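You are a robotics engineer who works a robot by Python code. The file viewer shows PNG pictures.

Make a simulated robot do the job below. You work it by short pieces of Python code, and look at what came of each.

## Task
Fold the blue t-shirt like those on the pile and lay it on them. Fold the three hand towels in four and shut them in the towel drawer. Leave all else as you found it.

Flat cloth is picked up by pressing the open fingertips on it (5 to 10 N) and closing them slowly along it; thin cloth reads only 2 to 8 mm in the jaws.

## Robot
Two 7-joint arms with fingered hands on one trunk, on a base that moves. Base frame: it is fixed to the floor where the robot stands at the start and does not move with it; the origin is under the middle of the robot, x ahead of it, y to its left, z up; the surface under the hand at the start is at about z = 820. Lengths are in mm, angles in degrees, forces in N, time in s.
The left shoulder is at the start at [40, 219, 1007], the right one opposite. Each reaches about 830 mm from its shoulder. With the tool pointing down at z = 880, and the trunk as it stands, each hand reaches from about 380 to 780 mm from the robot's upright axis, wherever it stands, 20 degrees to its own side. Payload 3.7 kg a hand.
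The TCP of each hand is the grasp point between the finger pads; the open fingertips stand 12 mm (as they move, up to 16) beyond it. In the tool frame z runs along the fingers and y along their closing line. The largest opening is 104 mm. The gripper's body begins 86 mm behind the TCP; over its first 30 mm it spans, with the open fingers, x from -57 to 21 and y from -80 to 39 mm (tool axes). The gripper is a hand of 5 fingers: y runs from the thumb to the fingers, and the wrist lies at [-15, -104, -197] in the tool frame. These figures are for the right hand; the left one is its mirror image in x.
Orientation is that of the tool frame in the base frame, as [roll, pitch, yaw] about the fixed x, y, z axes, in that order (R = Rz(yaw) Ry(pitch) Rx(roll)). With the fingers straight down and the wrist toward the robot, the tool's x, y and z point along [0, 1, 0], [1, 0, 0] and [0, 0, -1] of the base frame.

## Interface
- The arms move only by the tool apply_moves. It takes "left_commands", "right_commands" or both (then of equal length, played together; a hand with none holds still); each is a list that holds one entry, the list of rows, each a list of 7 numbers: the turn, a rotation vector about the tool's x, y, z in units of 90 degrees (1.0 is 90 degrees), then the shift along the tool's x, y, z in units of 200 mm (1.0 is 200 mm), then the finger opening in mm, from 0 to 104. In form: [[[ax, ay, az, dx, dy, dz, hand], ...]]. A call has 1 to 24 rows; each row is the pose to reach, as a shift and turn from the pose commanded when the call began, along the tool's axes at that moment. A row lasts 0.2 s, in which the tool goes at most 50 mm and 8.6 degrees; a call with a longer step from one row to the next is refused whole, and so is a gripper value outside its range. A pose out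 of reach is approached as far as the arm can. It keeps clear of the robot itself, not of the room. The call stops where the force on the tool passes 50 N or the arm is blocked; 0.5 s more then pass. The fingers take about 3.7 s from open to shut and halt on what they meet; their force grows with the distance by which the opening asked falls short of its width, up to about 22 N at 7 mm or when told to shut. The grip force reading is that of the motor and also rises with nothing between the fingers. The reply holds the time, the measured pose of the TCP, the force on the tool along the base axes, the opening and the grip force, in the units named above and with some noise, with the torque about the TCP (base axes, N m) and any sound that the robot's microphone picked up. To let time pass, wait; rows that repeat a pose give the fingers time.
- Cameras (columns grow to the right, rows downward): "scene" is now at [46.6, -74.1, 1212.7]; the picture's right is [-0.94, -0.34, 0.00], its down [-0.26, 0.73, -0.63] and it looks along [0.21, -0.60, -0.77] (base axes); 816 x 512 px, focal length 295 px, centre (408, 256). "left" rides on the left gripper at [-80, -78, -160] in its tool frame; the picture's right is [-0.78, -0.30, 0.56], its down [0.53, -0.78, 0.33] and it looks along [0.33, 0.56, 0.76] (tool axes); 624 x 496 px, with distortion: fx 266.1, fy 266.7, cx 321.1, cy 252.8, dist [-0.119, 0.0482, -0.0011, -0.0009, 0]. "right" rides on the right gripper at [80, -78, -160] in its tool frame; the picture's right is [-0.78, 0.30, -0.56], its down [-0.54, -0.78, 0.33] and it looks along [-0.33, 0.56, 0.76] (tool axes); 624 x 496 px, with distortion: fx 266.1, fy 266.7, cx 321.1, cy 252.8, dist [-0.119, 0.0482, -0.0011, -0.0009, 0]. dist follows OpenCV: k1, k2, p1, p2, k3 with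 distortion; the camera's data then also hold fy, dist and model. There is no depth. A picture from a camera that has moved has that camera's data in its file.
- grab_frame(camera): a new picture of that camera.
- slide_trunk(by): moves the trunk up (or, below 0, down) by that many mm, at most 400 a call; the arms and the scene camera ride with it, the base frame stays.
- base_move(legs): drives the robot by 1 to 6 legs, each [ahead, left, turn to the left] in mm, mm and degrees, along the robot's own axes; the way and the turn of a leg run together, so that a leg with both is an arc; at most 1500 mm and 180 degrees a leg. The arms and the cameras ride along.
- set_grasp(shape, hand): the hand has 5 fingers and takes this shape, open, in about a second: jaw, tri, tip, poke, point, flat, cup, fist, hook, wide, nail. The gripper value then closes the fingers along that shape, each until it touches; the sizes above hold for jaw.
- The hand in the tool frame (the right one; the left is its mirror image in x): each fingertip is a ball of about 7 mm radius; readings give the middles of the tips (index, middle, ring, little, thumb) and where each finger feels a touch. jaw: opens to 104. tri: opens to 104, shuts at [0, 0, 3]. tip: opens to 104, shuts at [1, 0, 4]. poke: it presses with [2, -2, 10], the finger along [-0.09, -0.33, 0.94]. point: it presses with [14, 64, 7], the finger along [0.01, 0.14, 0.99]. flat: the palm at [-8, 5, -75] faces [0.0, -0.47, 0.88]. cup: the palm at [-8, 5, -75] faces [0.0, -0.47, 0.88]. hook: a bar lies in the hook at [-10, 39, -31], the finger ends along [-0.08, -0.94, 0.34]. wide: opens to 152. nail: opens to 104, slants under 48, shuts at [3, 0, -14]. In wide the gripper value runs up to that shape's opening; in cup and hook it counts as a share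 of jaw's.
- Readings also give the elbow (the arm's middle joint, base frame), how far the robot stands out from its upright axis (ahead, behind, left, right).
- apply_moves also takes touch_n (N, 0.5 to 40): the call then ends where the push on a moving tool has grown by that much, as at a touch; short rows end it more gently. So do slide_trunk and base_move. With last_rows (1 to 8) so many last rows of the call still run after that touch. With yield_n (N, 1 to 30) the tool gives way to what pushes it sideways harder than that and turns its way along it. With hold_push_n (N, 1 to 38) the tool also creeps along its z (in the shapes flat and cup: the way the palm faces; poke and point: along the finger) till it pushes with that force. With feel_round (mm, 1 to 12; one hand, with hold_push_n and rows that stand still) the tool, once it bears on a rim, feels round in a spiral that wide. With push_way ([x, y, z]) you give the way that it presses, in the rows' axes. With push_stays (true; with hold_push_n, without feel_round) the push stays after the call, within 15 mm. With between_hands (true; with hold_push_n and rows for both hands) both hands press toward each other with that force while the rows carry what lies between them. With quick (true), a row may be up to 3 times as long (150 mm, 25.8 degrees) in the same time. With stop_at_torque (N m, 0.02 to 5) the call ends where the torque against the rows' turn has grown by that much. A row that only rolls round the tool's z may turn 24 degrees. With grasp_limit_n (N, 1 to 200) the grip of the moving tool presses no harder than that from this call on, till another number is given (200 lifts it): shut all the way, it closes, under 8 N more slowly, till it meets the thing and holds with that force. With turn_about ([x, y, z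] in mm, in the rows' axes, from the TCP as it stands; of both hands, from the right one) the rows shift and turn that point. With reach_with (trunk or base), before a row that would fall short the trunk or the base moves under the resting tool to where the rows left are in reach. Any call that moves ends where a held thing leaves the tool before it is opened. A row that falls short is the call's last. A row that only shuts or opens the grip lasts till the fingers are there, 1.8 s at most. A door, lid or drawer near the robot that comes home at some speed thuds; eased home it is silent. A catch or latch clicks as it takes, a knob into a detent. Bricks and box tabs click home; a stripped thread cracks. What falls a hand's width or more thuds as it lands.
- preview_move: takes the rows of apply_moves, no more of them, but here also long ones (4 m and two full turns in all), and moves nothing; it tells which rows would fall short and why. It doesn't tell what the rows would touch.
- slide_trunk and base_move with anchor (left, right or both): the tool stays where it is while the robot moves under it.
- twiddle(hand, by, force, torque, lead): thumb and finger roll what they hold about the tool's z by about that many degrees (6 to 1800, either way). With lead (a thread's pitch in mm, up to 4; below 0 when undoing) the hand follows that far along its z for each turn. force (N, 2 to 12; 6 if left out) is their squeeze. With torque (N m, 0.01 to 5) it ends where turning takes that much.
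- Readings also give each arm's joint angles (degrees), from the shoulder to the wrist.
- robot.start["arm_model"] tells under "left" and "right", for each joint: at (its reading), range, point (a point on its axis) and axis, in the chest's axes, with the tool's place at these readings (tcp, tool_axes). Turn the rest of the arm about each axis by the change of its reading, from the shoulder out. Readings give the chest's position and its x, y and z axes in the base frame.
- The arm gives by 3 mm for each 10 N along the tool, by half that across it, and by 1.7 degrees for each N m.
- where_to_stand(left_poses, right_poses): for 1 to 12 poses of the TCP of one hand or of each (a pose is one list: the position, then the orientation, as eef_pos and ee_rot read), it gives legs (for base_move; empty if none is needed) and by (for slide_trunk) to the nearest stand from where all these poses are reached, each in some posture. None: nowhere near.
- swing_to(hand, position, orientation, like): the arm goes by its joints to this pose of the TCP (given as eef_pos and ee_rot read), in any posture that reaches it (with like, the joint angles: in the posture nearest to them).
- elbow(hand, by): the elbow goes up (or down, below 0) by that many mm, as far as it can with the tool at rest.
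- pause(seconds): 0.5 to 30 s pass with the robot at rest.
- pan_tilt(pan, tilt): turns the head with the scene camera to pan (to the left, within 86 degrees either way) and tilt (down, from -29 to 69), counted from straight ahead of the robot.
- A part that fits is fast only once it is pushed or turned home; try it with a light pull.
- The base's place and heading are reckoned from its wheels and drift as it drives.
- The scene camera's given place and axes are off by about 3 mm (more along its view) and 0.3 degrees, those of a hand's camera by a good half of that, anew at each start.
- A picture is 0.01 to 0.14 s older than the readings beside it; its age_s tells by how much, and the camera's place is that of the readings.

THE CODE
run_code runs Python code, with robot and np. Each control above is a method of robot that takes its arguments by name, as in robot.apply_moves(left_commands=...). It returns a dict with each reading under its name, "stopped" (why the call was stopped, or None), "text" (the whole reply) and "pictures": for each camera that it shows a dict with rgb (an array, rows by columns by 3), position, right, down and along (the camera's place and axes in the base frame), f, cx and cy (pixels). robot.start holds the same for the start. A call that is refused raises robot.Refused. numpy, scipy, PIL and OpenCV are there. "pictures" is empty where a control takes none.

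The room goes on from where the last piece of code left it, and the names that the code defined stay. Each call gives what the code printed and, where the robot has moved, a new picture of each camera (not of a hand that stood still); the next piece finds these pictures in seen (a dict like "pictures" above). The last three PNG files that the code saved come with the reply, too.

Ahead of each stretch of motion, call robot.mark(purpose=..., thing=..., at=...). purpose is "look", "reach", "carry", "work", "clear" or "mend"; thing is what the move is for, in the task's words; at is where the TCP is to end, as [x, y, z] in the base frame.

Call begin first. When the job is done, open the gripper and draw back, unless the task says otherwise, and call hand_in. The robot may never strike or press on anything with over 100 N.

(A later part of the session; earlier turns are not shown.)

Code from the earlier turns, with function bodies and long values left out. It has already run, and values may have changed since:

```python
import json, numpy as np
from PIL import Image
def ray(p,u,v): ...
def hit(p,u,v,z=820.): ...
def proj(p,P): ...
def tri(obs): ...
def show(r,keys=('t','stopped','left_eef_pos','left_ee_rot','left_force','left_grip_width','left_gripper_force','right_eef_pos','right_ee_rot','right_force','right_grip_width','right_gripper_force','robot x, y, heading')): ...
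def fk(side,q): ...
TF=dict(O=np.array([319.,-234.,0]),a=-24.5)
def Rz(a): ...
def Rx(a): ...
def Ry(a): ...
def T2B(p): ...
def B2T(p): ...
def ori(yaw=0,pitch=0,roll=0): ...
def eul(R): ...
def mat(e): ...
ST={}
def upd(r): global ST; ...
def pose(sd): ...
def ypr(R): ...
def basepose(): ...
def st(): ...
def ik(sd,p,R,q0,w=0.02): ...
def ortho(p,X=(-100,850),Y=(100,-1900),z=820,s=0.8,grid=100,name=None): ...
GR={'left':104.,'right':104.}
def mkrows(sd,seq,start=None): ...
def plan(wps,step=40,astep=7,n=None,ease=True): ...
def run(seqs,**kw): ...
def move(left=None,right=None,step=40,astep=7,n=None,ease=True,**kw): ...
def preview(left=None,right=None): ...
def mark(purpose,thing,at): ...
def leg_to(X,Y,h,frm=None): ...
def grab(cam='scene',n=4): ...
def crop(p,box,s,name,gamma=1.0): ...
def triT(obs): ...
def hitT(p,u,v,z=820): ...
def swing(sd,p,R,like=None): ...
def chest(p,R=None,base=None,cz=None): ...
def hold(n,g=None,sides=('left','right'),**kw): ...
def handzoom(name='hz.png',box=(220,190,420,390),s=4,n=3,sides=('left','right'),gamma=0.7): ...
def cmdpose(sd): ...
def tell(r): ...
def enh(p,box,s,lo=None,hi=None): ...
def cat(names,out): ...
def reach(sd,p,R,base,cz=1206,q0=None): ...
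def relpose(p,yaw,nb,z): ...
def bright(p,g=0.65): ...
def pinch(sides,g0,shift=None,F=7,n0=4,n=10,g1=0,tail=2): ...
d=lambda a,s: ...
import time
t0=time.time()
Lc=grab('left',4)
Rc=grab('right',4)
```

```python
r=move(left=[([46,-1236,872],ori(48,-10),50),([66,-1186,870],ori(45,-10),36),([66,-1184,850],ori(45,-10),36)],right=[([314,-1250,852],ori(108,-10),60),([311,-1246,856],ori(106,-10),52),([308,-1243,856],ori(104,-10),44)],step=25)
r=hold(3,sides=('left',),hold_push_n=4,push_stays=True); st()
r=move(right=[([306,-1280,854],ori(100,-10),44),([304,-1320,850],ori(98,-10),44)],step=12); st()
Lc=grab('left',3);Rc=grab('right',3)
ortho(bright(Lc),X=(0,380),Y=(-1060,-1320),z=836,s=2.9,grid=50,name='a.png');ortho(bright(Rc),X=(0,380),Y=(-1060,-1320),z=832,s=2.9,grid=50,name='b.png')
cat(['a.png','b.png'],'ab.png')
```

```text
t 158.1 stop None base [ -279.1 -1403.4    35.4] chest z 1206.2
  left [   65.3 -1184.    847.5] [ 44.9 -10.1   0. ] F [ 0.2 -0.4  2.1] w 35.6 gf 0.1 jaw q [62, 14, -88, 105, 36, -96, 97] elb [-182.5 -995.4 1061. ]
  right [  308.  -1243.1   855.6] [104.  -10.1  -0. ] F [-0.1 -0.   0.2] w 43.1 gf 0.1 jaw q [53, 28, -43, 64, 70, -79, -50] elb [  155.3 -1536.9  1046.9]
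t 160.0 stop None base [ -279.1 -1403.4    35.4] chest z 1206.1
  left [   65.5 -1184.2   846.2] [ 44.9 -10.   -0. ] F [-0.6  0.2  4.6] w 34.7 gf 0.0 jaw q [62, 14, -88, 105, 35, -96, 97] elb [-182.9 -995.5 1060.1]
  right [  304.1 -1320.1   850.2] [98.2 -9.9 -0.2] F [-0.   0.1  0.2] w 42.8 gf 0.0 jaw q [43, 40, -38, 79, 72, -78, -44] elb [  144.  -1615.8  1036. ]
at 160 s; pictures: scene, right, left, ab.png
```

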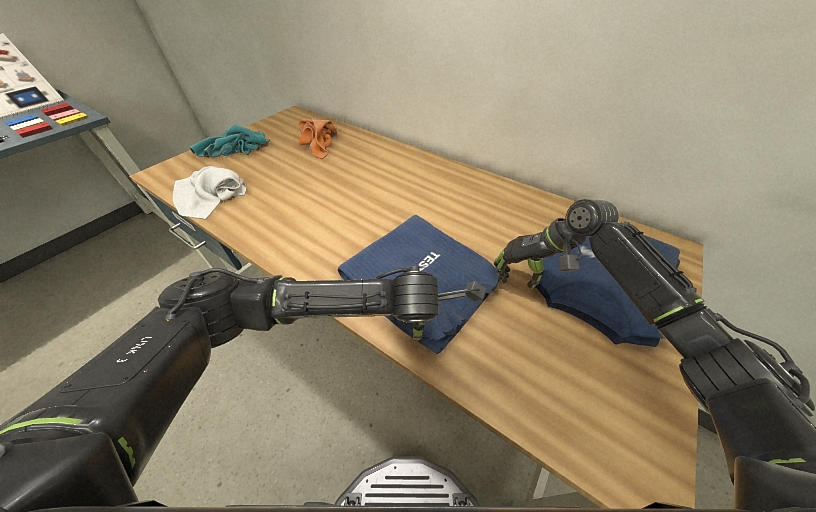

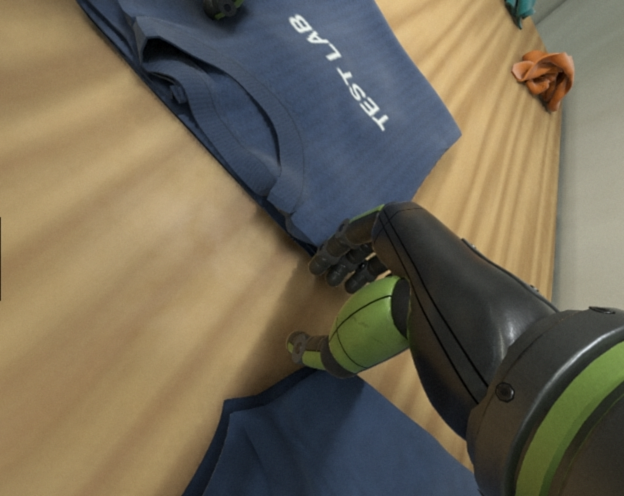

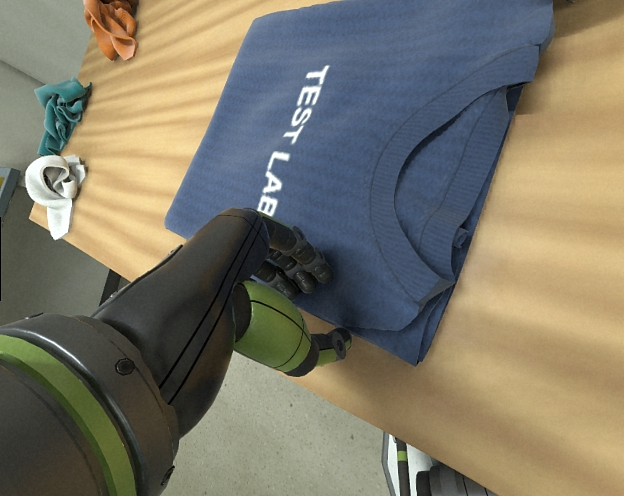

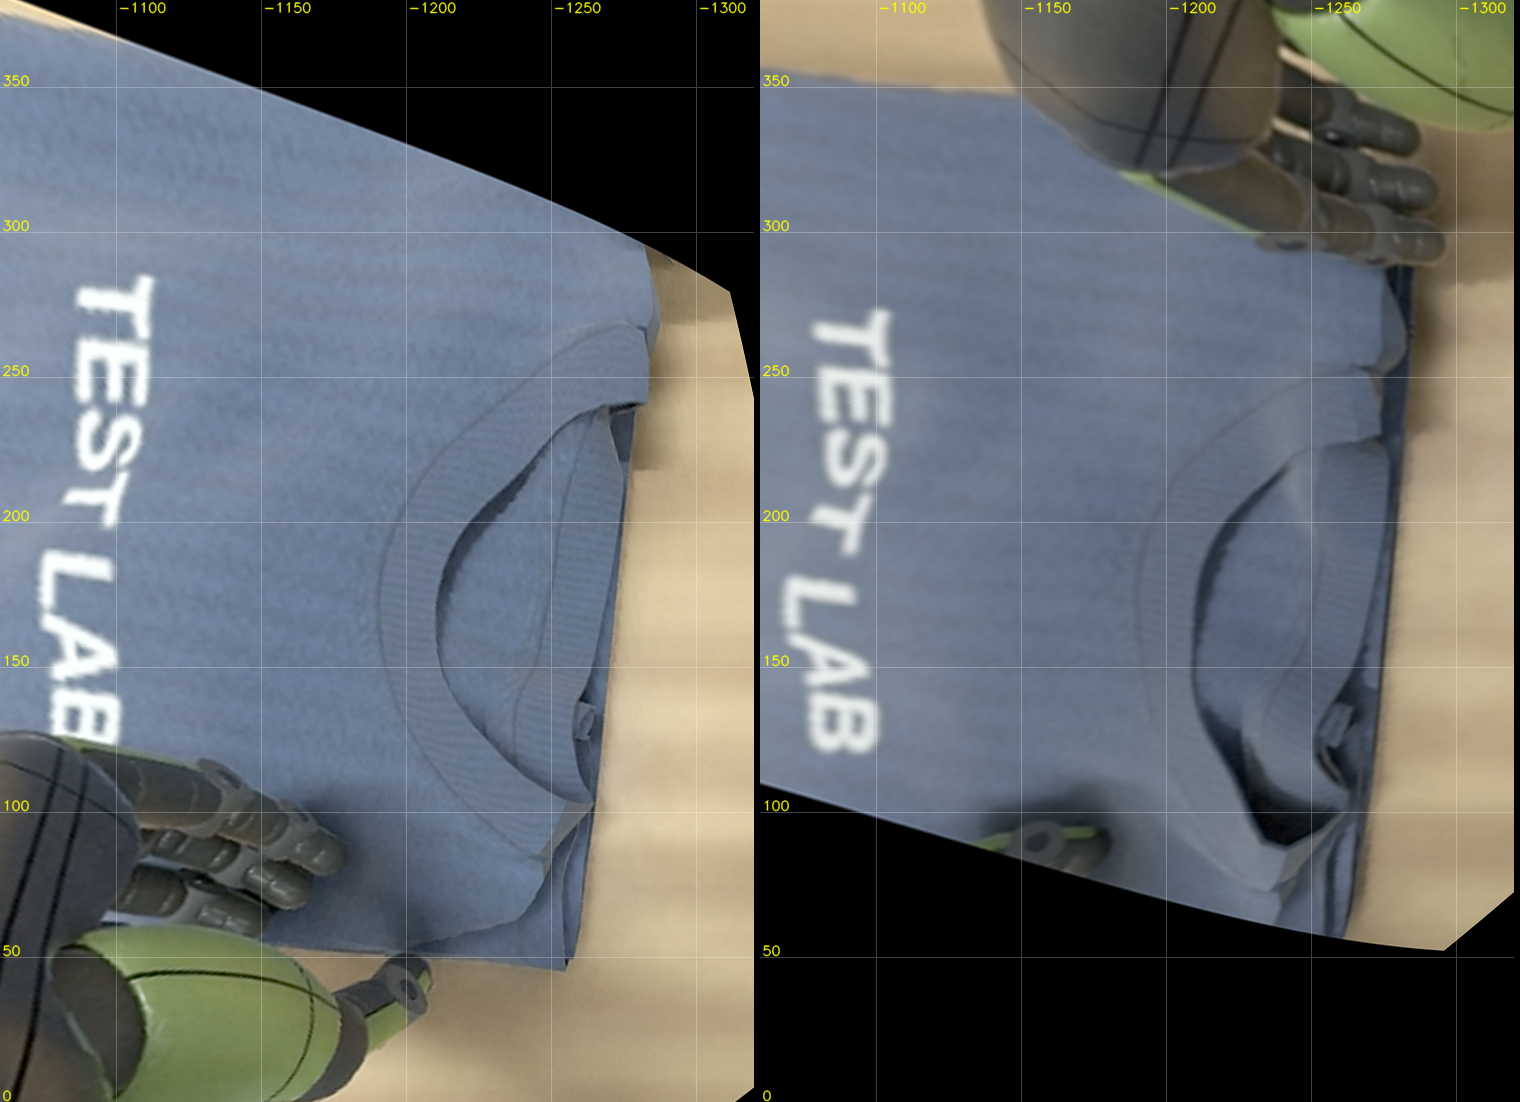

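```python
def dirv(a): return np.array([np.cos(np.radians(a)),np.sin(np.radians(a))])
def spot_pose(spot,yaw,z,g,sd,pitch=-10):
    R=ori(yaw,pitch); off=R@np.array([2.5 if sd=='left' else -2.5,g/2+7,4.])
    return (np.array([spot[0]-off[0],spot[1]-off[1],z]),R,g)
pL,RL=pose('left'); sL=(pL+RL@np.array([2.5,25,4]))[:2]; print(sL)
path=[(83.5,sL),(72,(60,-1165)),(60,(45,-1160)),(45,(35,-1150)),(30,(30,-1135)),(15,(27,-1118)),(0,(26,-1100))]
b=basepose()
ql=ST['left_joint angles'];qr=ST['right_joint angles']
for th,s in path:
    s=np.array(s,float); sr=s+222*dirv(th-90)
    a=spot_pose(s,45+th-83.5,846,36,'left'); c=spot_pose(sr,98+th-83.5,841,40,'right')
    A=reach('left',a[0],a[1],b,q0=list(ql));C=reach('right',c[0],c[1],b,q0=list(qr)); ql=A[0];qr=C[0]
    print(th,a[0],A,'\n    ',c[0],C)
```

```text
[   80.6 -1165.5]
83.5 [   65.5 -1184.2   846. ] ([62, 13, -88, 103, 35, -96, 97], np.float64(0.0), np.float64(0.0), array([ 316.,  275., -147.])) 
     [  302.3 -1216.6   841. ] ([53, 25, -43, 60, 66, -75, -45], np.float64(0.0), np.float64(0.0), array([ 283., -337., -164.]))
72 [   41.4 -1180.3   846. ] ([62, 19, -90, 111, 35, -90, 89], np.float64(0.0), np.float64(0.0), array([ 311.,  307., -141.])) 
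     [  267.1 -1259.3   841. ] ([42, 34, -40, 83, 60, -75, -24], np.float64(0.0), np.float64(0.0), array([ 233., -384., -188.]))
60 [   23.7 -1171.1   846. ] ([64, 25, -92, 115, 36, -83, 79], np.float64(0.0), np.float64(0.0), array([ 304.,  338., -132.])) 
     [  227.9 -1295.3   841. ] ([32, 40, -36, 100, 53, -75, -4], np.float64(0.0), np.float64(0.0), array([ 186., -412., -203.]))
45 [   11.5 -1155.2   846. ] ([66, 32, -94, 117, 40, -72, 63], np.float64(0.0), np.float64(0.0), array([ 295.,  370., -114.])) 
     [  176.7 -1328.    841. ] ([20, 43, -32, 117, 41, -79, 18], np.float64(0.0), np.float64(0.0), array([ 138., -427., -216.]))
30 [    6.  -1133.9   846. ] ([69, 37, -95, 115, 49, -61, 43], np.float64(0.0), np.float64(0.0), array([287., 395., -97.])) 
     [  120.8 -1343.6   841. ] ([11, 40, -32, 129, 26, -89, 38], np.float64(0.0), np.float64(0.0), array([ 105., -415., -239.]))
15 [    4.1 -1110.8   846. ] ([71, 40, -96, 111, 61, -53, 19], np.float64(0.0), np.float64(0.0), array([280., 410., -83.])) 
     [   60.7 -1343.    841. ] ([6, 31, -38, 137, 8, -103, 54], np.float64(0.0), np.float64(0.0), array([  85., -373., -272.]))
0 [    5.7 -1087.1   846. ] ([72, 41, -95, 105, 77, -51, -10], np.float64(0.0), np.float64(0.0), array([277., 415., -80.])) 
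     [    0.3 -1326.1   841. ] ([-5, 10, -41, 138, -21, -113, 52], np.float64(0.1), np.float64(0.0), array([  28., -261., -314.]))
at 160 s; pictures: none, as the robot has not moved
```

```python
mark('carry','blue t-shirt',[6,-1087,846])
def turnwps(path,pitch=-10):
    Lw=[];Rw=[]
    for th,s in path:
        s=np.array(s,float); sr=s+222*dirv(th-90)
        Lw.append(spot_pose(s,45+th-83.5,cmdpose('left')[0][2],36,'left',pitch)); Rw.append(spot_pose(sr,98+th-83.5,cmdpose('right')[0][2],40,'right',pitch))
    return Lw,Rw
r=move(right=[([304,-1310,874],ori(98,-10),40),([302,-1222,874],ori(98,-10),40),([302,-1216.5,846],ori(98,-10),40)],step=30)
r=hold(4,hold_push_n=4); st()
Lw,Rw=turnwps(path[1:4])
r=move(left=Lw,right=Rw,step=14,astep=4,hold_push_n=4); st()
S=grab('scene',3);ortho(S,X=(-100,650),Y=(-800,-1700),s=1.4,name='o.png');
```

```text
t 163.1 stop None base [ -279.1 -1403.4    35.5] chest z 1206.2
  left [   65.5 -1184.4   846.1] [ 44.9 -10.   -0.1] F [-0.5  0.1  4.1] w 36.0 gf 0.0 jaw q [62, 14, -88, 105, 35, -96, 97] elb [-182.3 -996.3 1060.1]
  right [  302.5 -1216.5   843.4] [ 97.8 -10.    0.4] F [-0.   0.1  2.1] w 39.4 gf 0.1 jaw q [53, 25, -43, 62, 65, -76, -43] elb [  149.8 -1517.4  1040.9]
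t 166.5 stop None base [ -279.1 -1403.4    35.4] chest z 1206.2
  left [   11.5 -1155.9   845.9] [  6.3 -10.1  -0.1] F [ 0.4 -1.3  3.8] w 35.0 gf 0.0 jaw q [65, 33, -92, 118, 40, -72, 62] elb [-256.4 -932.4 1088.9]
  right [  176.5 -1328.1   845.9] [ 59.5 -10.   -0.1] F [0.5 0.7 1. ] w 38.4 gf 0.1 jaw q [23, 45, -35, 118, 41, -79, 21] elb [   93.3 -1675.2   998.1]
at 167 s; pictures: scene, right, left, o.png
```

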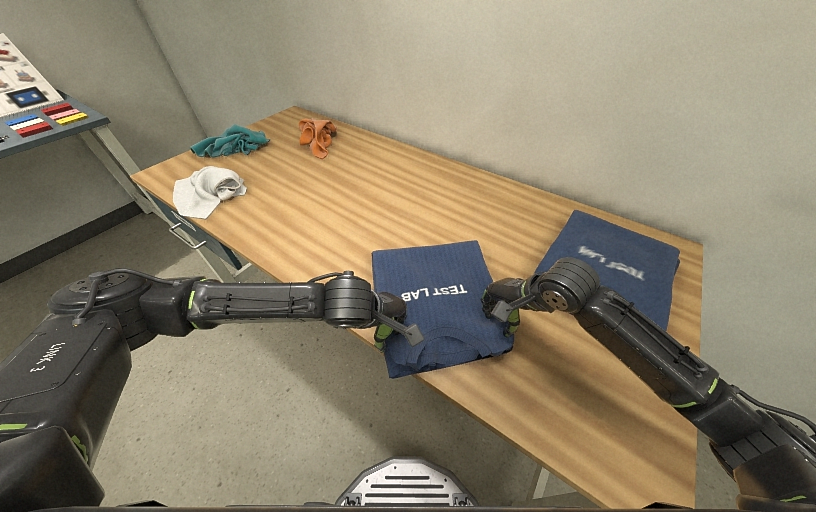

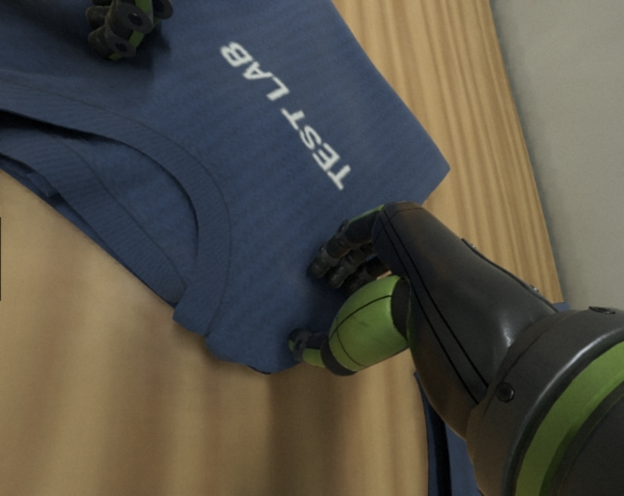

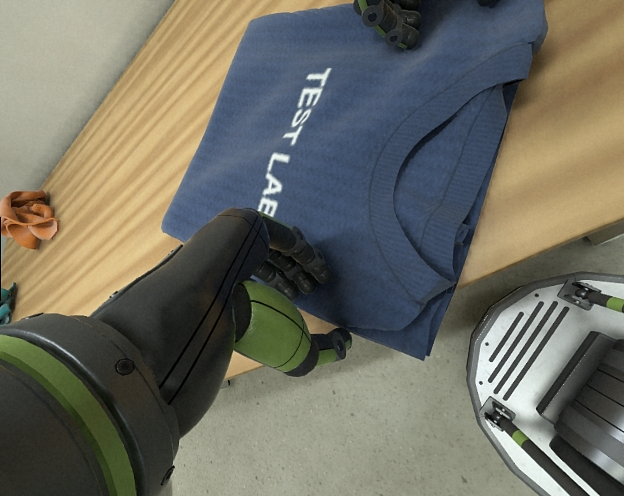

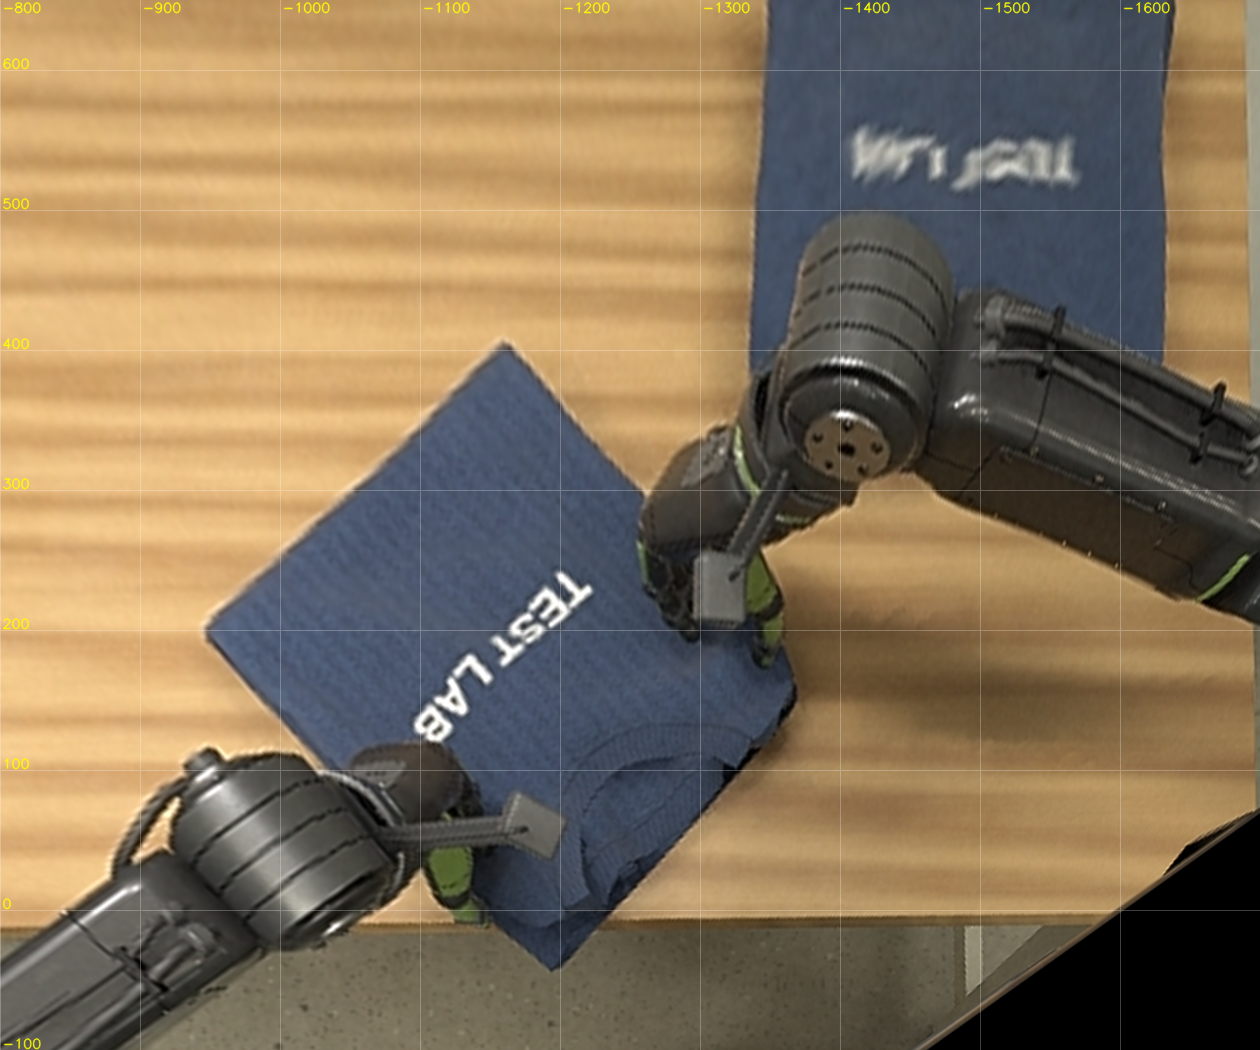

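```python
Lc=seen['left']
e=[hitT(Lc,u,v,823) for u,v in [(470,289),(620,227),(220,385)]]; print(e)
xe=np.mean([p[0] for p in e]); print(xe)
p2=[(30,(28+xe*0.5,-1135)),(15,(27+xe*0.8,-1118)),(0,(27+xe,-1100))]
Lw,Rw=turnwps(p2)
Rw[-1]=spot_pose(np.array(p2[-1][1])+222*dirv(-90),18,cmdpose('right')[0][2]-1.8,40,'right',-6)
Rw[-2]=spot_pose(np.array(p2[-2][1])+222*dirv(-75),31,cmdpose('right')[0][2]-0.9,40,'right',-8)
sq=plan({'left':Lw,'right':Rw},step=14,astep=4)
r=robot.preview_move(left_commands=[mkrows('left',sq['left'])],right_commands=[mkrows('right',sq['right'])]); print(r['text'][:300])
if r['text'].startswith('every row'):
    r=run(sq,hold_push_n=4); st()
    S=grab('scene',3);ortho(S,X=(-150,600),Y=(-800,-1700),s=1.4,name='o.png');
```

```text
[array([  -14.5, -1248. ,   823. ]), array([  -13.6, -1331.4,   823. ]), array([  -16.7, -1002.6,   823. ])]
-14.935735418415232
every row is in reach
left fingertips at the last pose, as now bent (base frame): [[-133.0, -1242.0, 836.0], [-119.0, -1236.0, 836.0], [-104.0, -1230.0, 840.0], [-89.0, -1226.0, 851.0], [-151.0, -1196.0, 846.0]]
right fingertips at the last pose, as now bent (base frame): [[-217.0, -1433.0, 836.0], 
t 170.2 stop None base [ -279.1 -1403.4    35.4] chest z 1206.1
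  left [   -9.3 -1086.4   845.7] [-38.4  -9.6  -0.2] F [ 0.4 -1.1  2.9] w 36.0 gf 0.1 jaw q [73, 44, -97, 108, 77, -49, -9] elb [-306.8 -901.3 1135. ]
  right [  -13.9 -1326.4   845.4] [18.1 -6.   0. ] F [0.5 0.1 0.8] w 39.4 gf 0.0 jaw q [4, 20, -56, 140, -18, -116, 66] elb [  -38.4 -1615.6   903.9]
at 171 s; pictures: scene, right, left, o.png
```

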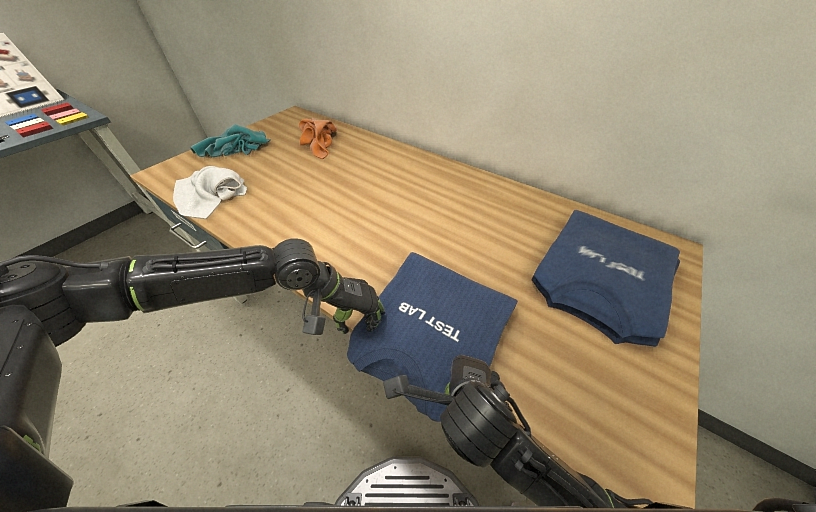

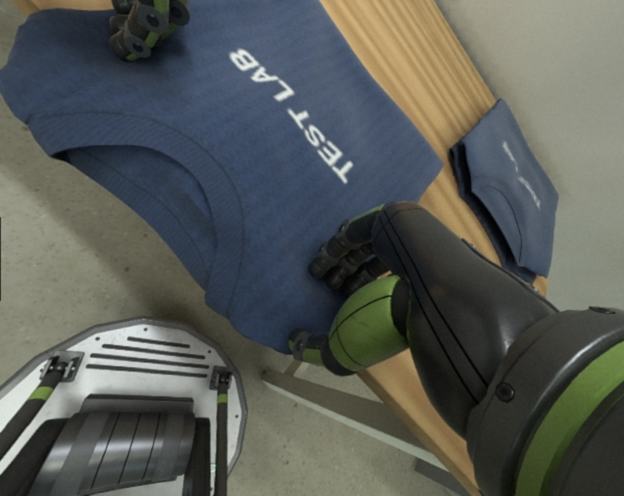

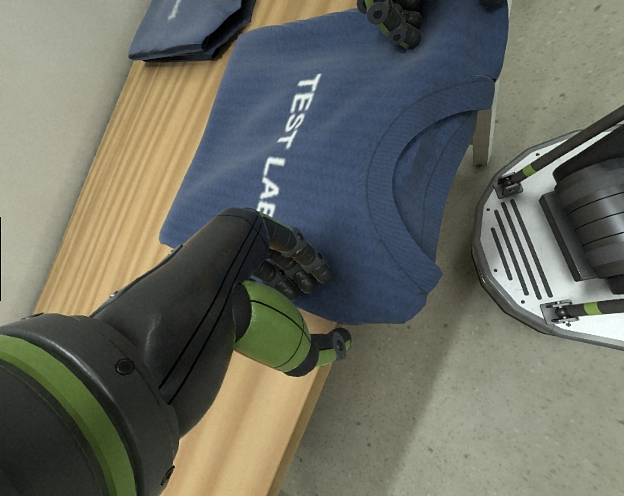

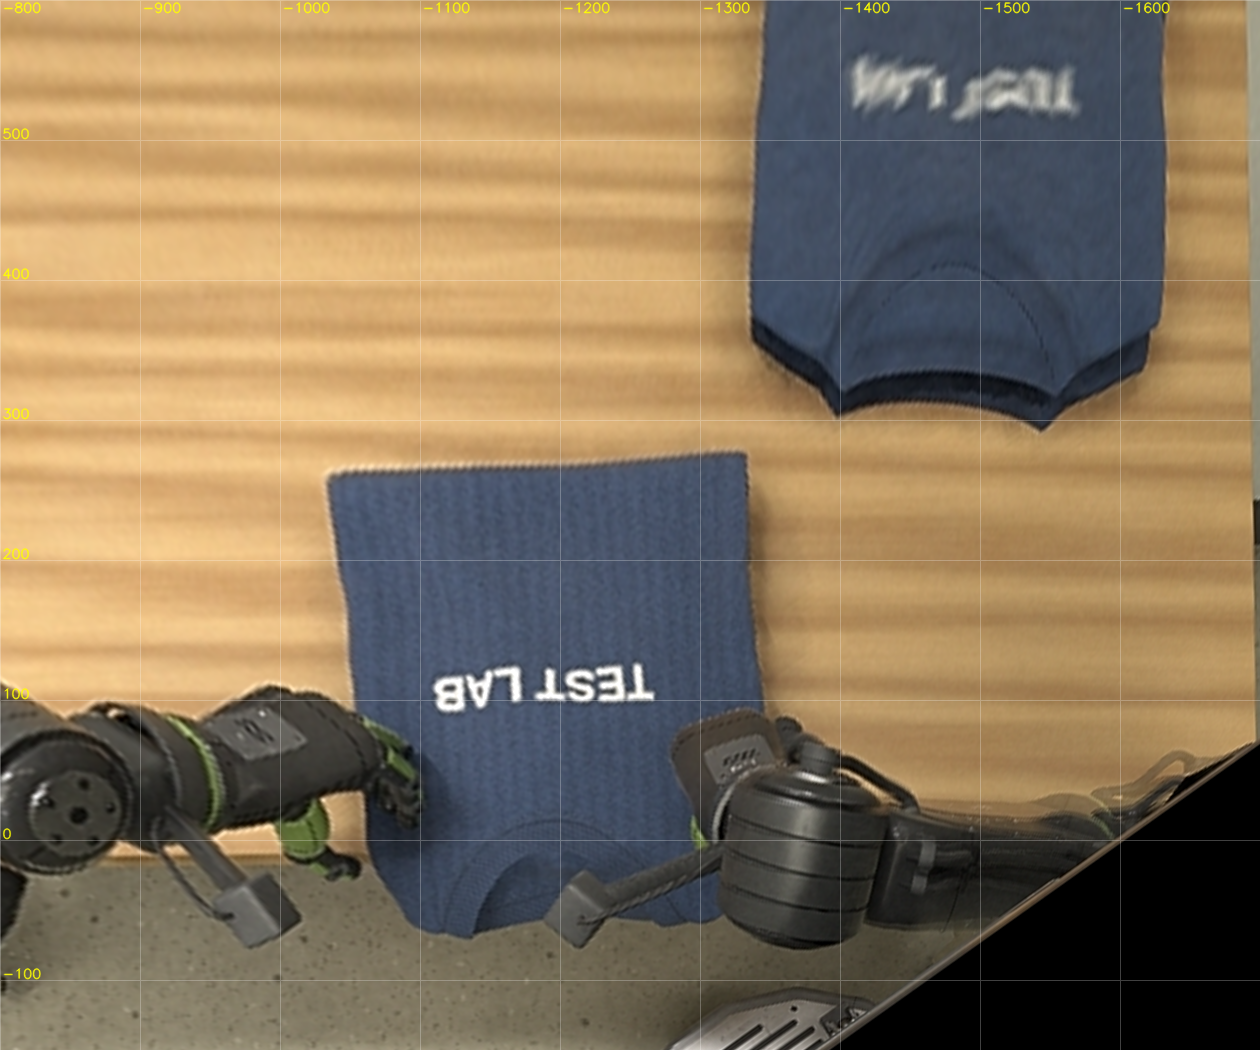

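```python
mark('reach','blue t-shirt',[-32,-1105,828])
r=move(left=[([-9,-1084,865],ori(-38,-6),40),([0,-1080,900],ori(-15,12),60)],right=[([-12,-1328,865],ori(20,2),44),([30,-1345,900],ori(35,22),60)],step=30); st()
r=upd(robot.base_move(legs=[leg_to(-575,-1205,0)])); tell(r); st()
Lw=[([-135,-1105,830],ori(0,78),100)];Rw=[([-135,-1305,830],ori(0,78),100)]
sq=plan({'left':Lw,'right':Rw},astep=8)
r=robot.preview_move(left_commands=[mkrows('left',sq['left'])],right_commands=[mkrows('right',sq['right'])]); print(r['text'][:300])
if r['text'].startswith('every row'):
    r=run(sq); st()
```

```text
>> right hand out of reach, approached as far as the arm can: row 2 (row 2: the arm would meet the robot's body; short by 3.0 mm and 2.0 degrees)
t 172.7 stop None base [ -279.1 -1403.4    35.4] chest z 1206.4
  left [   -8.5 -1084.6   865.7] [-37.   -5.7   0.2] F [-0.2  0.4 -0.4] w 40.3 gf 0.0 jaw q [74, 48, -95, 111, 78, -47, -9] elb [-324.  -897.2 1140.9]
  right [  -11.4 -1329.8   863.5] [20.2  1.3 -0.2] F [0.1 0.  0.1] w 43.1 gf 0.1 jaw q [0, 19, -59, 143, -30, -114, 61] elb [  -57.7 -1624.2   901.1]
t 175.6 stop None base [ -575.  -1206.8    -1.4] chest z 1206.6
  left [ -164.1 -1110.7   865.6] [-74.1  -5.7   0.3] F [ 0.   0.1 -0.5] w 40.3 gf 0.0 jaw q [74, 48, -95, 111, 78, -47, -9] elb [-303.4 -771.4 1141. ]
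  right [ -315.1 -1303.9   862.8] [-16.9   1.5   0. ] F [0.1 0.  0. ] w 43.4 gf 0.0 jaw q [0, 19, -59, 143, -30, -113, 61] elb [ -529.3 -1512.7   901.9]
every row is in reach
left fingertips at the last pose, as now bent (base frame): [[-256.0, -1193.0, 856.0], [-248.0, -1178.0, 857.0], [-245.0, -1162.0, 857.0], [-249.0, -1142.0, 862.0], [-264.0, -1183.0, 802.0]]
right fingertips at the last pose, as now bent (base frame): [[-333.0, -1365.0, 857.0],
t 179.8 stop None base [ -575.1 -1206.9    -1.4] chest z 1206.3
  left [ -134.5 -1104.7   830.3] [ 0.5 78.1 -0.5] F [-0.2  0.  -0.2] w 99.8 gf 0.1 jaw q [-5, 17, -44, 83, -126, -64, 134] elb [-539.2 -907.4  900.1]
  right [ -133.9 -1305.8   829.9] [ 0.4 77.9 -0. ] F [ 0.4 -0.1 -0.6] w 96.1 gf 0.0 jaw q [12, 25, -73, 82, -104, -79, 127] elb [ -472.  -1542.6   919. ]
at 180 s; pictures: scene, right, left
```

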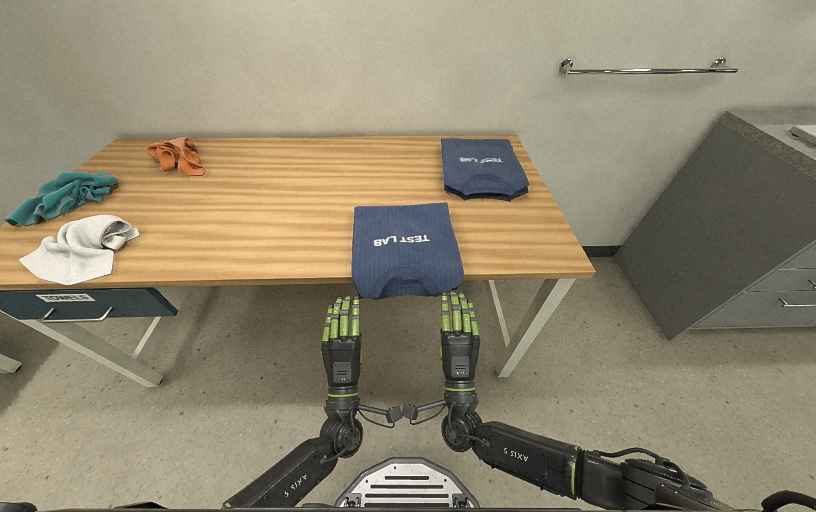

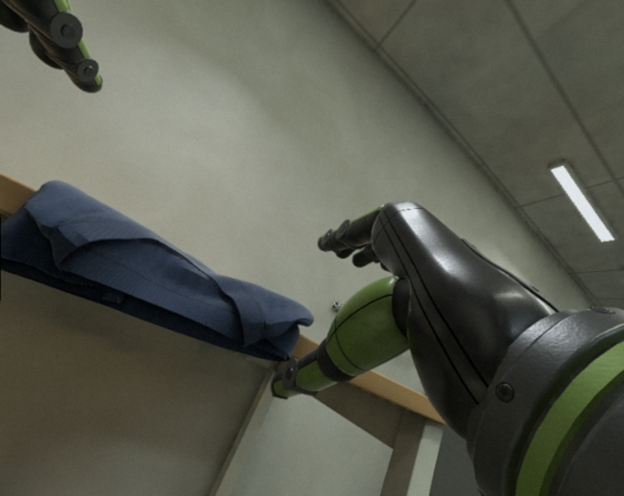

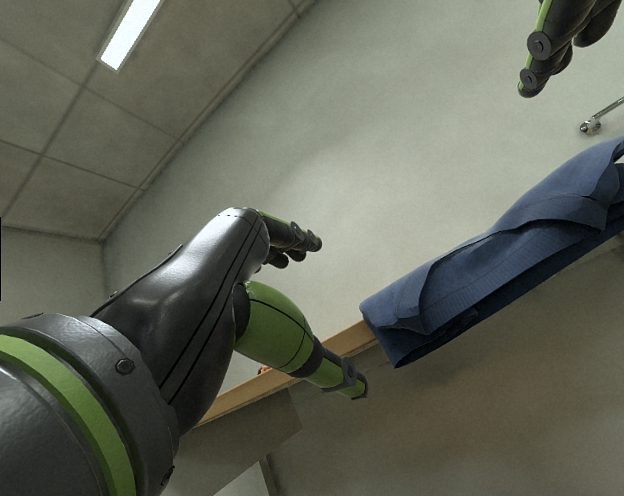

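```python
Lc=grab('left',4);Rc=grab('right',4);S=grab('scene',4)
Image.fromarray(np.vstack([enh(bright(Lc),(324,120,624,390),3.2)[:, :960],enh(bright(Rc),(0,160,330,400),2.91)[:, :960]])).save('a.png')
ortho(S,X=(-150,780),Y=(-900,-1750),s=1.3,name='o.png')
print('tipL',triT([(Lc,425,335),(Rc,57,267)]),'tipR',triT([(Lc,602,232),(Rc,246,345)]),'curl',triT([(Lc,470,318),(Rc,115,300)]))
print('hemL',triT([(Lc,396,367),(S,359,298)]))
for sd,P in (('L',Lc),('R',Rc)): print(sd,B2T(P['position']))
```

```text
tipL (array([  -79.2, -1148.2,   775.2]), array([3.9, 3.9])) tipR (array([  -46.3, -1298.3,   783.6]), array([2.6, 2.6])) curl (array([  -50.7, -1183.8,   770.1]), array([3.9, 3.9]))
hemL (array([  -27.7, -1094. ,   761.6]), array([3., 3.]))
L [ -306.5 -1186.6   787.2]
R [ -306.8 -1226.2   787.7]
at 180 s; pictures: a.png, o.png
```

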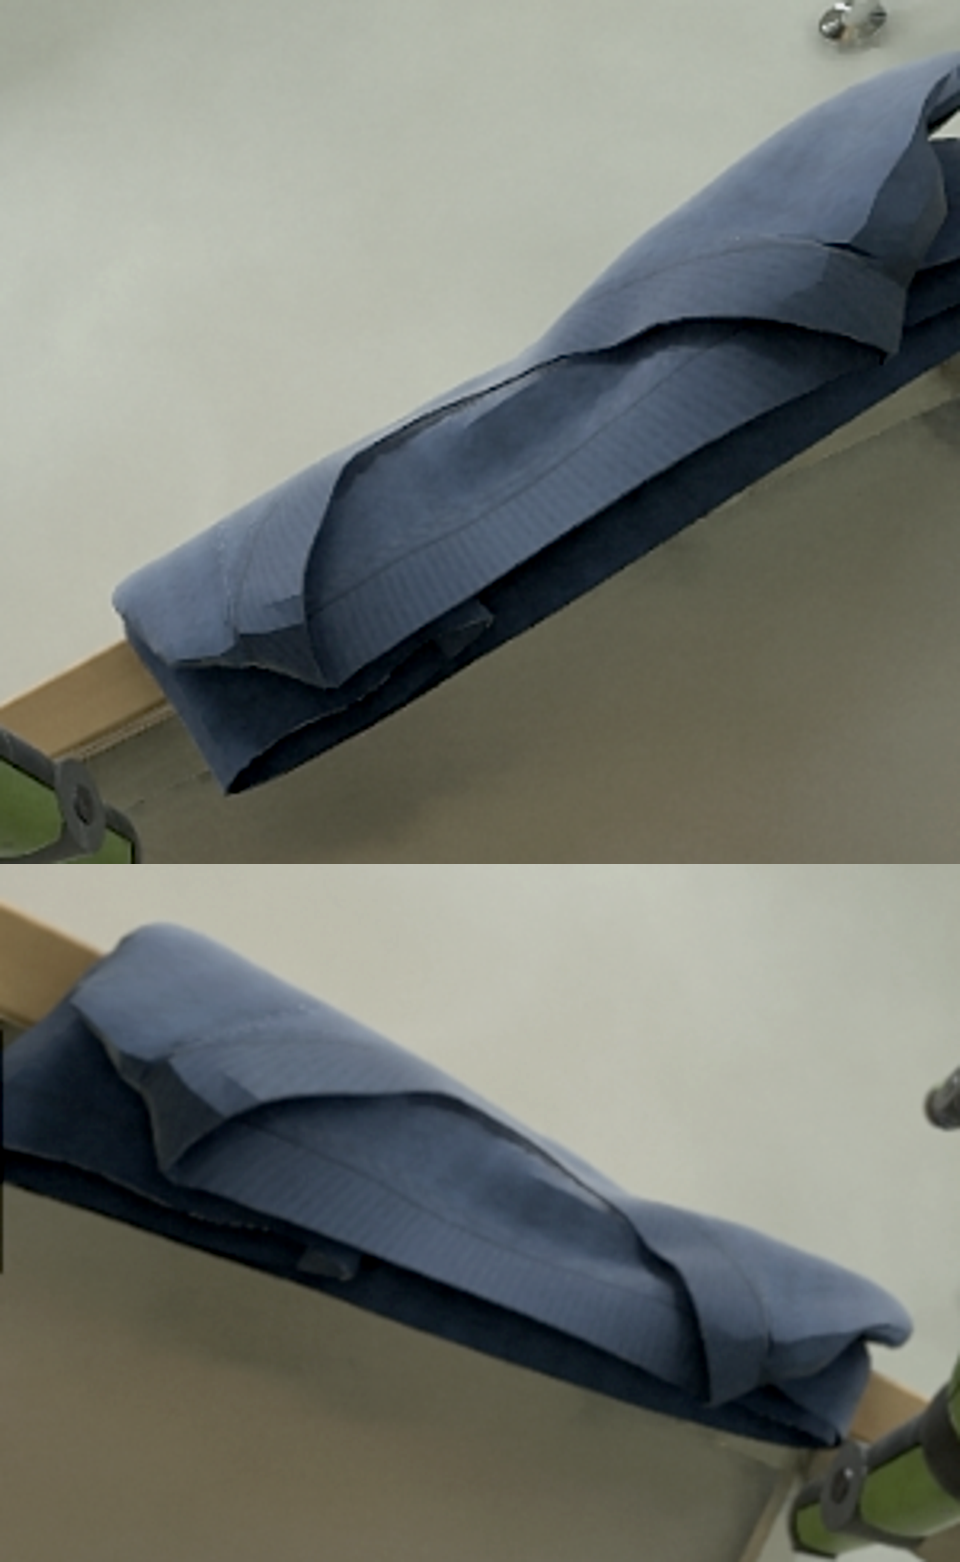

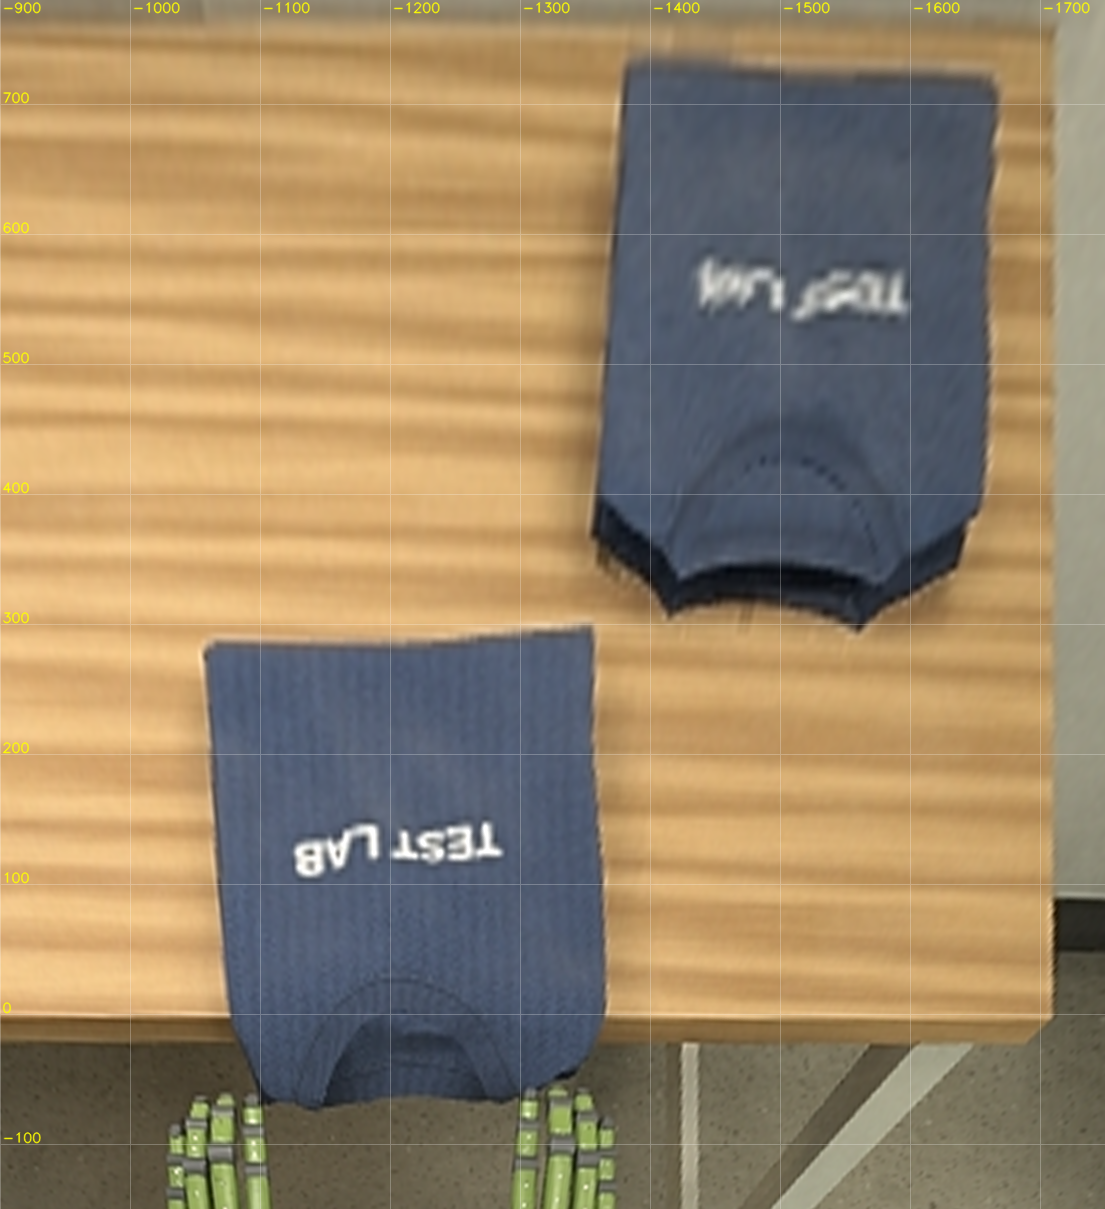

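```python
def atX(p,u,v,X):
    o,d=ray(p,u,v); o=B2T(o); d=d@Rz(TF['a']); return o+d*(X-o[0])/d[0]
print('hemR',atX(Rc,288,359,-38),'hemL',atX(Lc,396,367,-35),'mid',atX(Lc,520,300,-38))
print('edge top/bottom',atX(Lc,340,332,-9),atX(Lc,345,349,-9),atX(Rc,420,394,-9),atX(Rc,415,411,-9))
Lw=[([-90,-1118,802],ori(0,82),104),([-45,-1118,801],ori(0,82),104)];Rw=[([-90,-1339,804],ori(0,82),104),([-45,-1339,804],ori(0,82),104)]
r=move(left=Lw,right=Rw,step=25); st()
handzoom(box=(200,150,520,450),s=2.5)
```

```text
hemR [  -38.  -1348.    786.3] hemL [  -35.  -1099.5   762.4] mid [  -38.  -1225.2   768. ]
edge top/bottom [   -9.  -1048.3   821.2] [   -9. -1045.   801.] [   -9.  -1587.6   819.5] [   -9.  -1587.4   793.9]
t 182.0 stop None base [ -575.1 -1206.9    -1.4] chest z 1206.6
  left [  -44.5 -1118.    799.9] [ 0.7 81.8 -0.7] F [ 0.   0.  -0.2] w 102.0 gf 0.1 jaw q [12, 8, -47, 53, -128, -72, 147] elb [-444.9 -962.1  900.9]
  right [  -44.5 -1339.    804.3] [ 0.3 82.  -0.7] F [ 0.6 -0.2 -0.8] w 100.8 gf 0.0 jaw q [22, 17, -72, 55, -105, -80, 145] elb [ -416.7 -1501.9   924. ]
at 182 s; pictures: scene, right, left, hz.png
```

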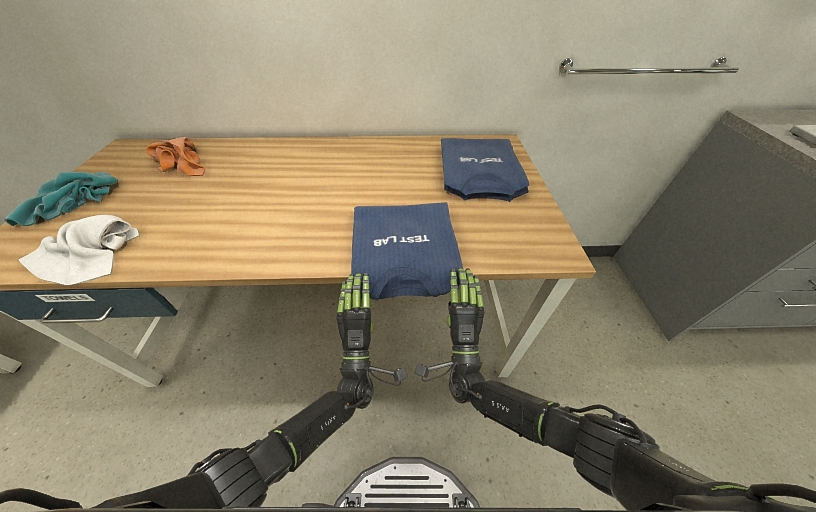

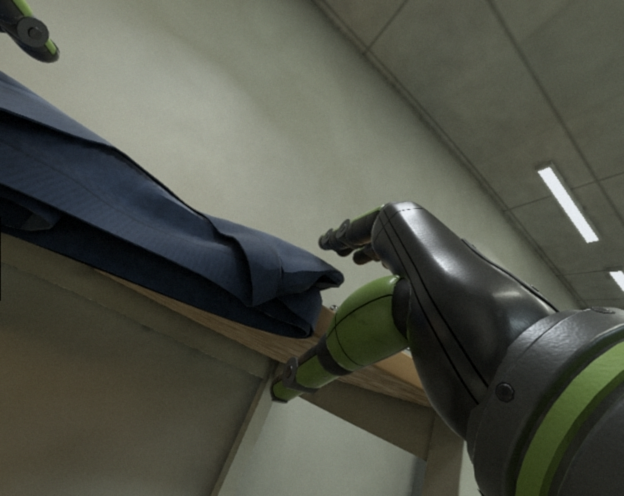

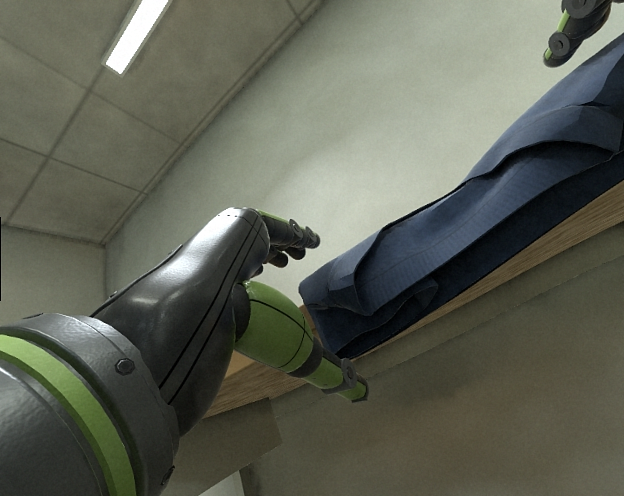

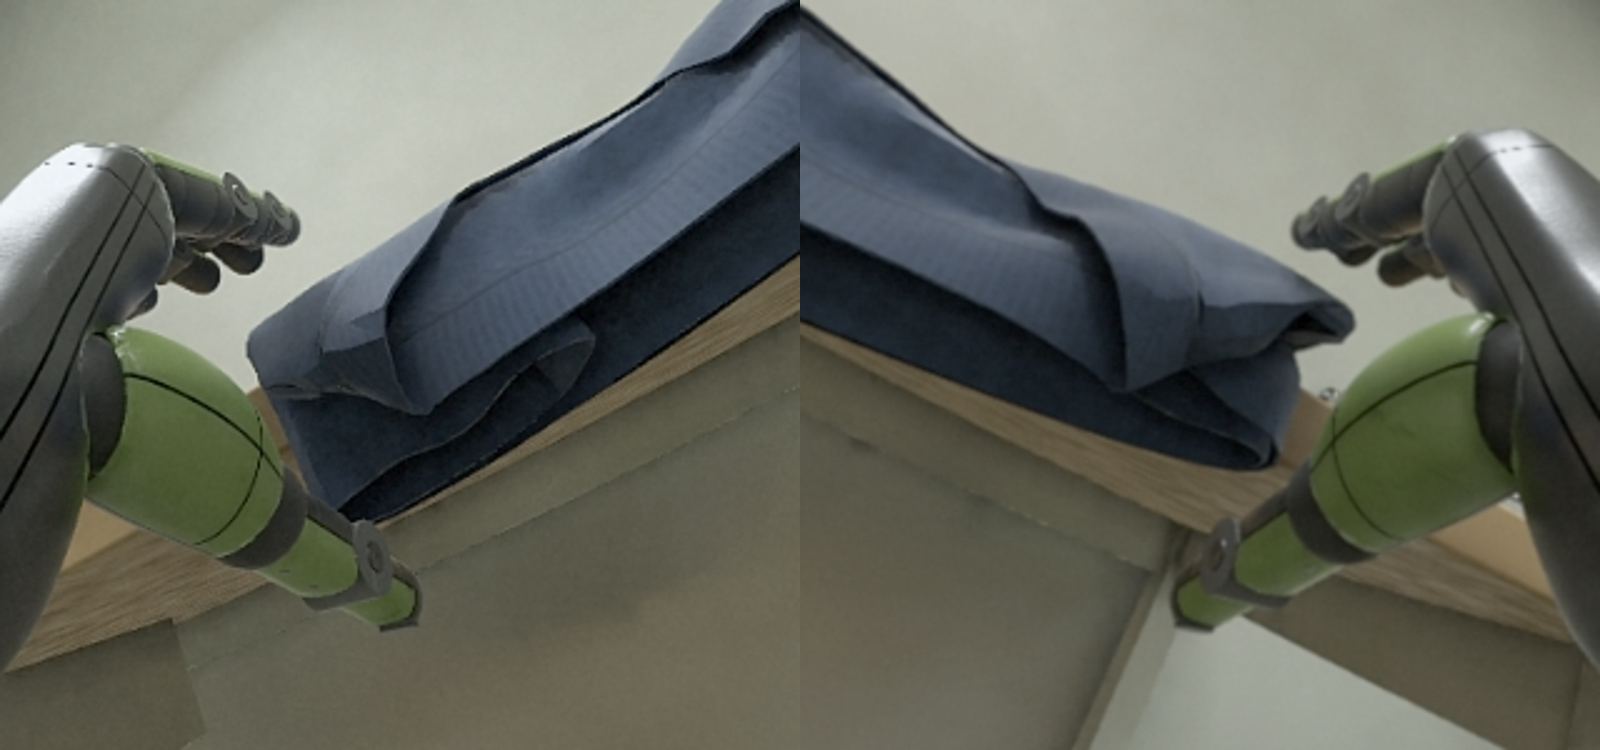

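```python
L2=grab('left',3);R2=grab('right',3)
print('hemR',triT([(Rc,288,359),(R2,308,336.8)]),'shR',triT([(Rc,313,322),(R2,342.8,280)]),'tipR',triT([(Rc,244,345),(R2,253,306)]))
print('hemL',triT([(Lc,396,367),(L2,340,359)]),'tipL',triT([(Lc,425,335),(L2,368,315.5)]))
print('edge', atX(R2,408,354,-9),atX(R2,330,318,-9),atX(L2,304,306,-9))
```

```text
hemR (array([  -11.8, -1360.2,   786.1]), array([0.2, 0.2])) shR (array([  -43.8, -1353.4,   831.9]), array([0.3, 0.3])) tipR (array([  -45.6, -1297.9,   780.3]), array([0.7, 0.7]))
hemL (array([  -10.3, -1093.2,   761.8]), array([2.2, 2.2])) tipL (array([  -37.7, -1140.9,   778.1]), array([0.8, 0.8]))
edge [   -9.  -1481.1   819.3] [   -9.  -1374.9   810.4] [   -9.  -1080.7   818.9]
at 182 s; pictures: none, as the robot has not moved
```

```python
o=ori(0,83)
Lw=[([10,-1120,801.5],o,102),([5,-1120,820],o,62),([-12,-1120,820.5],o,60),([-22,-1120,826],o,46)]
Rw=[([10,-1334,809],o,88),([5,-1334,820],o,62),([-12,-1334,820.5],o,60),([-22,-1334,826],o,46)]
r=move(left=Lw[:1],right=Rw[:1],n=5,touch_n=5)
if not r['stopped']: r=move(left=Lw[1:2],right=Rw[1:2],n=8,touch_n=5)
st(); handzoom('h1.png',box=(200,150,520,450),s=2.5,n=2)
if not r['stopped']: r=move(left=Lw[2:],right=Rw[2:],n=6,touch_n=5)
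st(); handzoom(box=(200,150,520,450),s=2.5,n=2)
```

```text
t 187.8 stop None base [ -575.1 -1206.9    -1.4] chest z 1206.8
  left [    5.3 -1119.9   820.3] [-0.8 83.1  0.8] F [-0.2  0.  -0.5] w 61.1 gf 0.1 jaw q [20, 5, -45, 45, -130, -70, 150] elb [-407.8 -979.1  913.1]
  right [    4.9 -1333.6   819.9] [-1.4 83.1  1.7] F [ 0.6 -0.2 -0.8] w 63.2 gf 0.0 jaw q [29, 12, -72, 45, -105, -78, 150] elb [ -383.5 -1478.2   935. ]
t 189.6 stop None base [ -575.1 -1206.9    -1.4] chest z 1206.8
  left [  -22.  -1120.6   826.4] [ 0. 83. -0.] F [ 0.1  0.  -0.4] w 43.4 gf 0.0 jaw q [14, 8, -45, 56, -129, -68, 146] elb [-435.1 -962.1  904.1]
  right [  -22.1 -1334.5   825.6] [ 0.5 82.9 -0.8] F [ 0.7 -0.3 -0.6] w 33.2 gf 2.6 jaw q [25, 17, -71, 56, -105, -78, 144] elb [ -403.7 -1501.7   930. ]
at 190 s; pictures: scene, right, left, h1.png, hz.png
```

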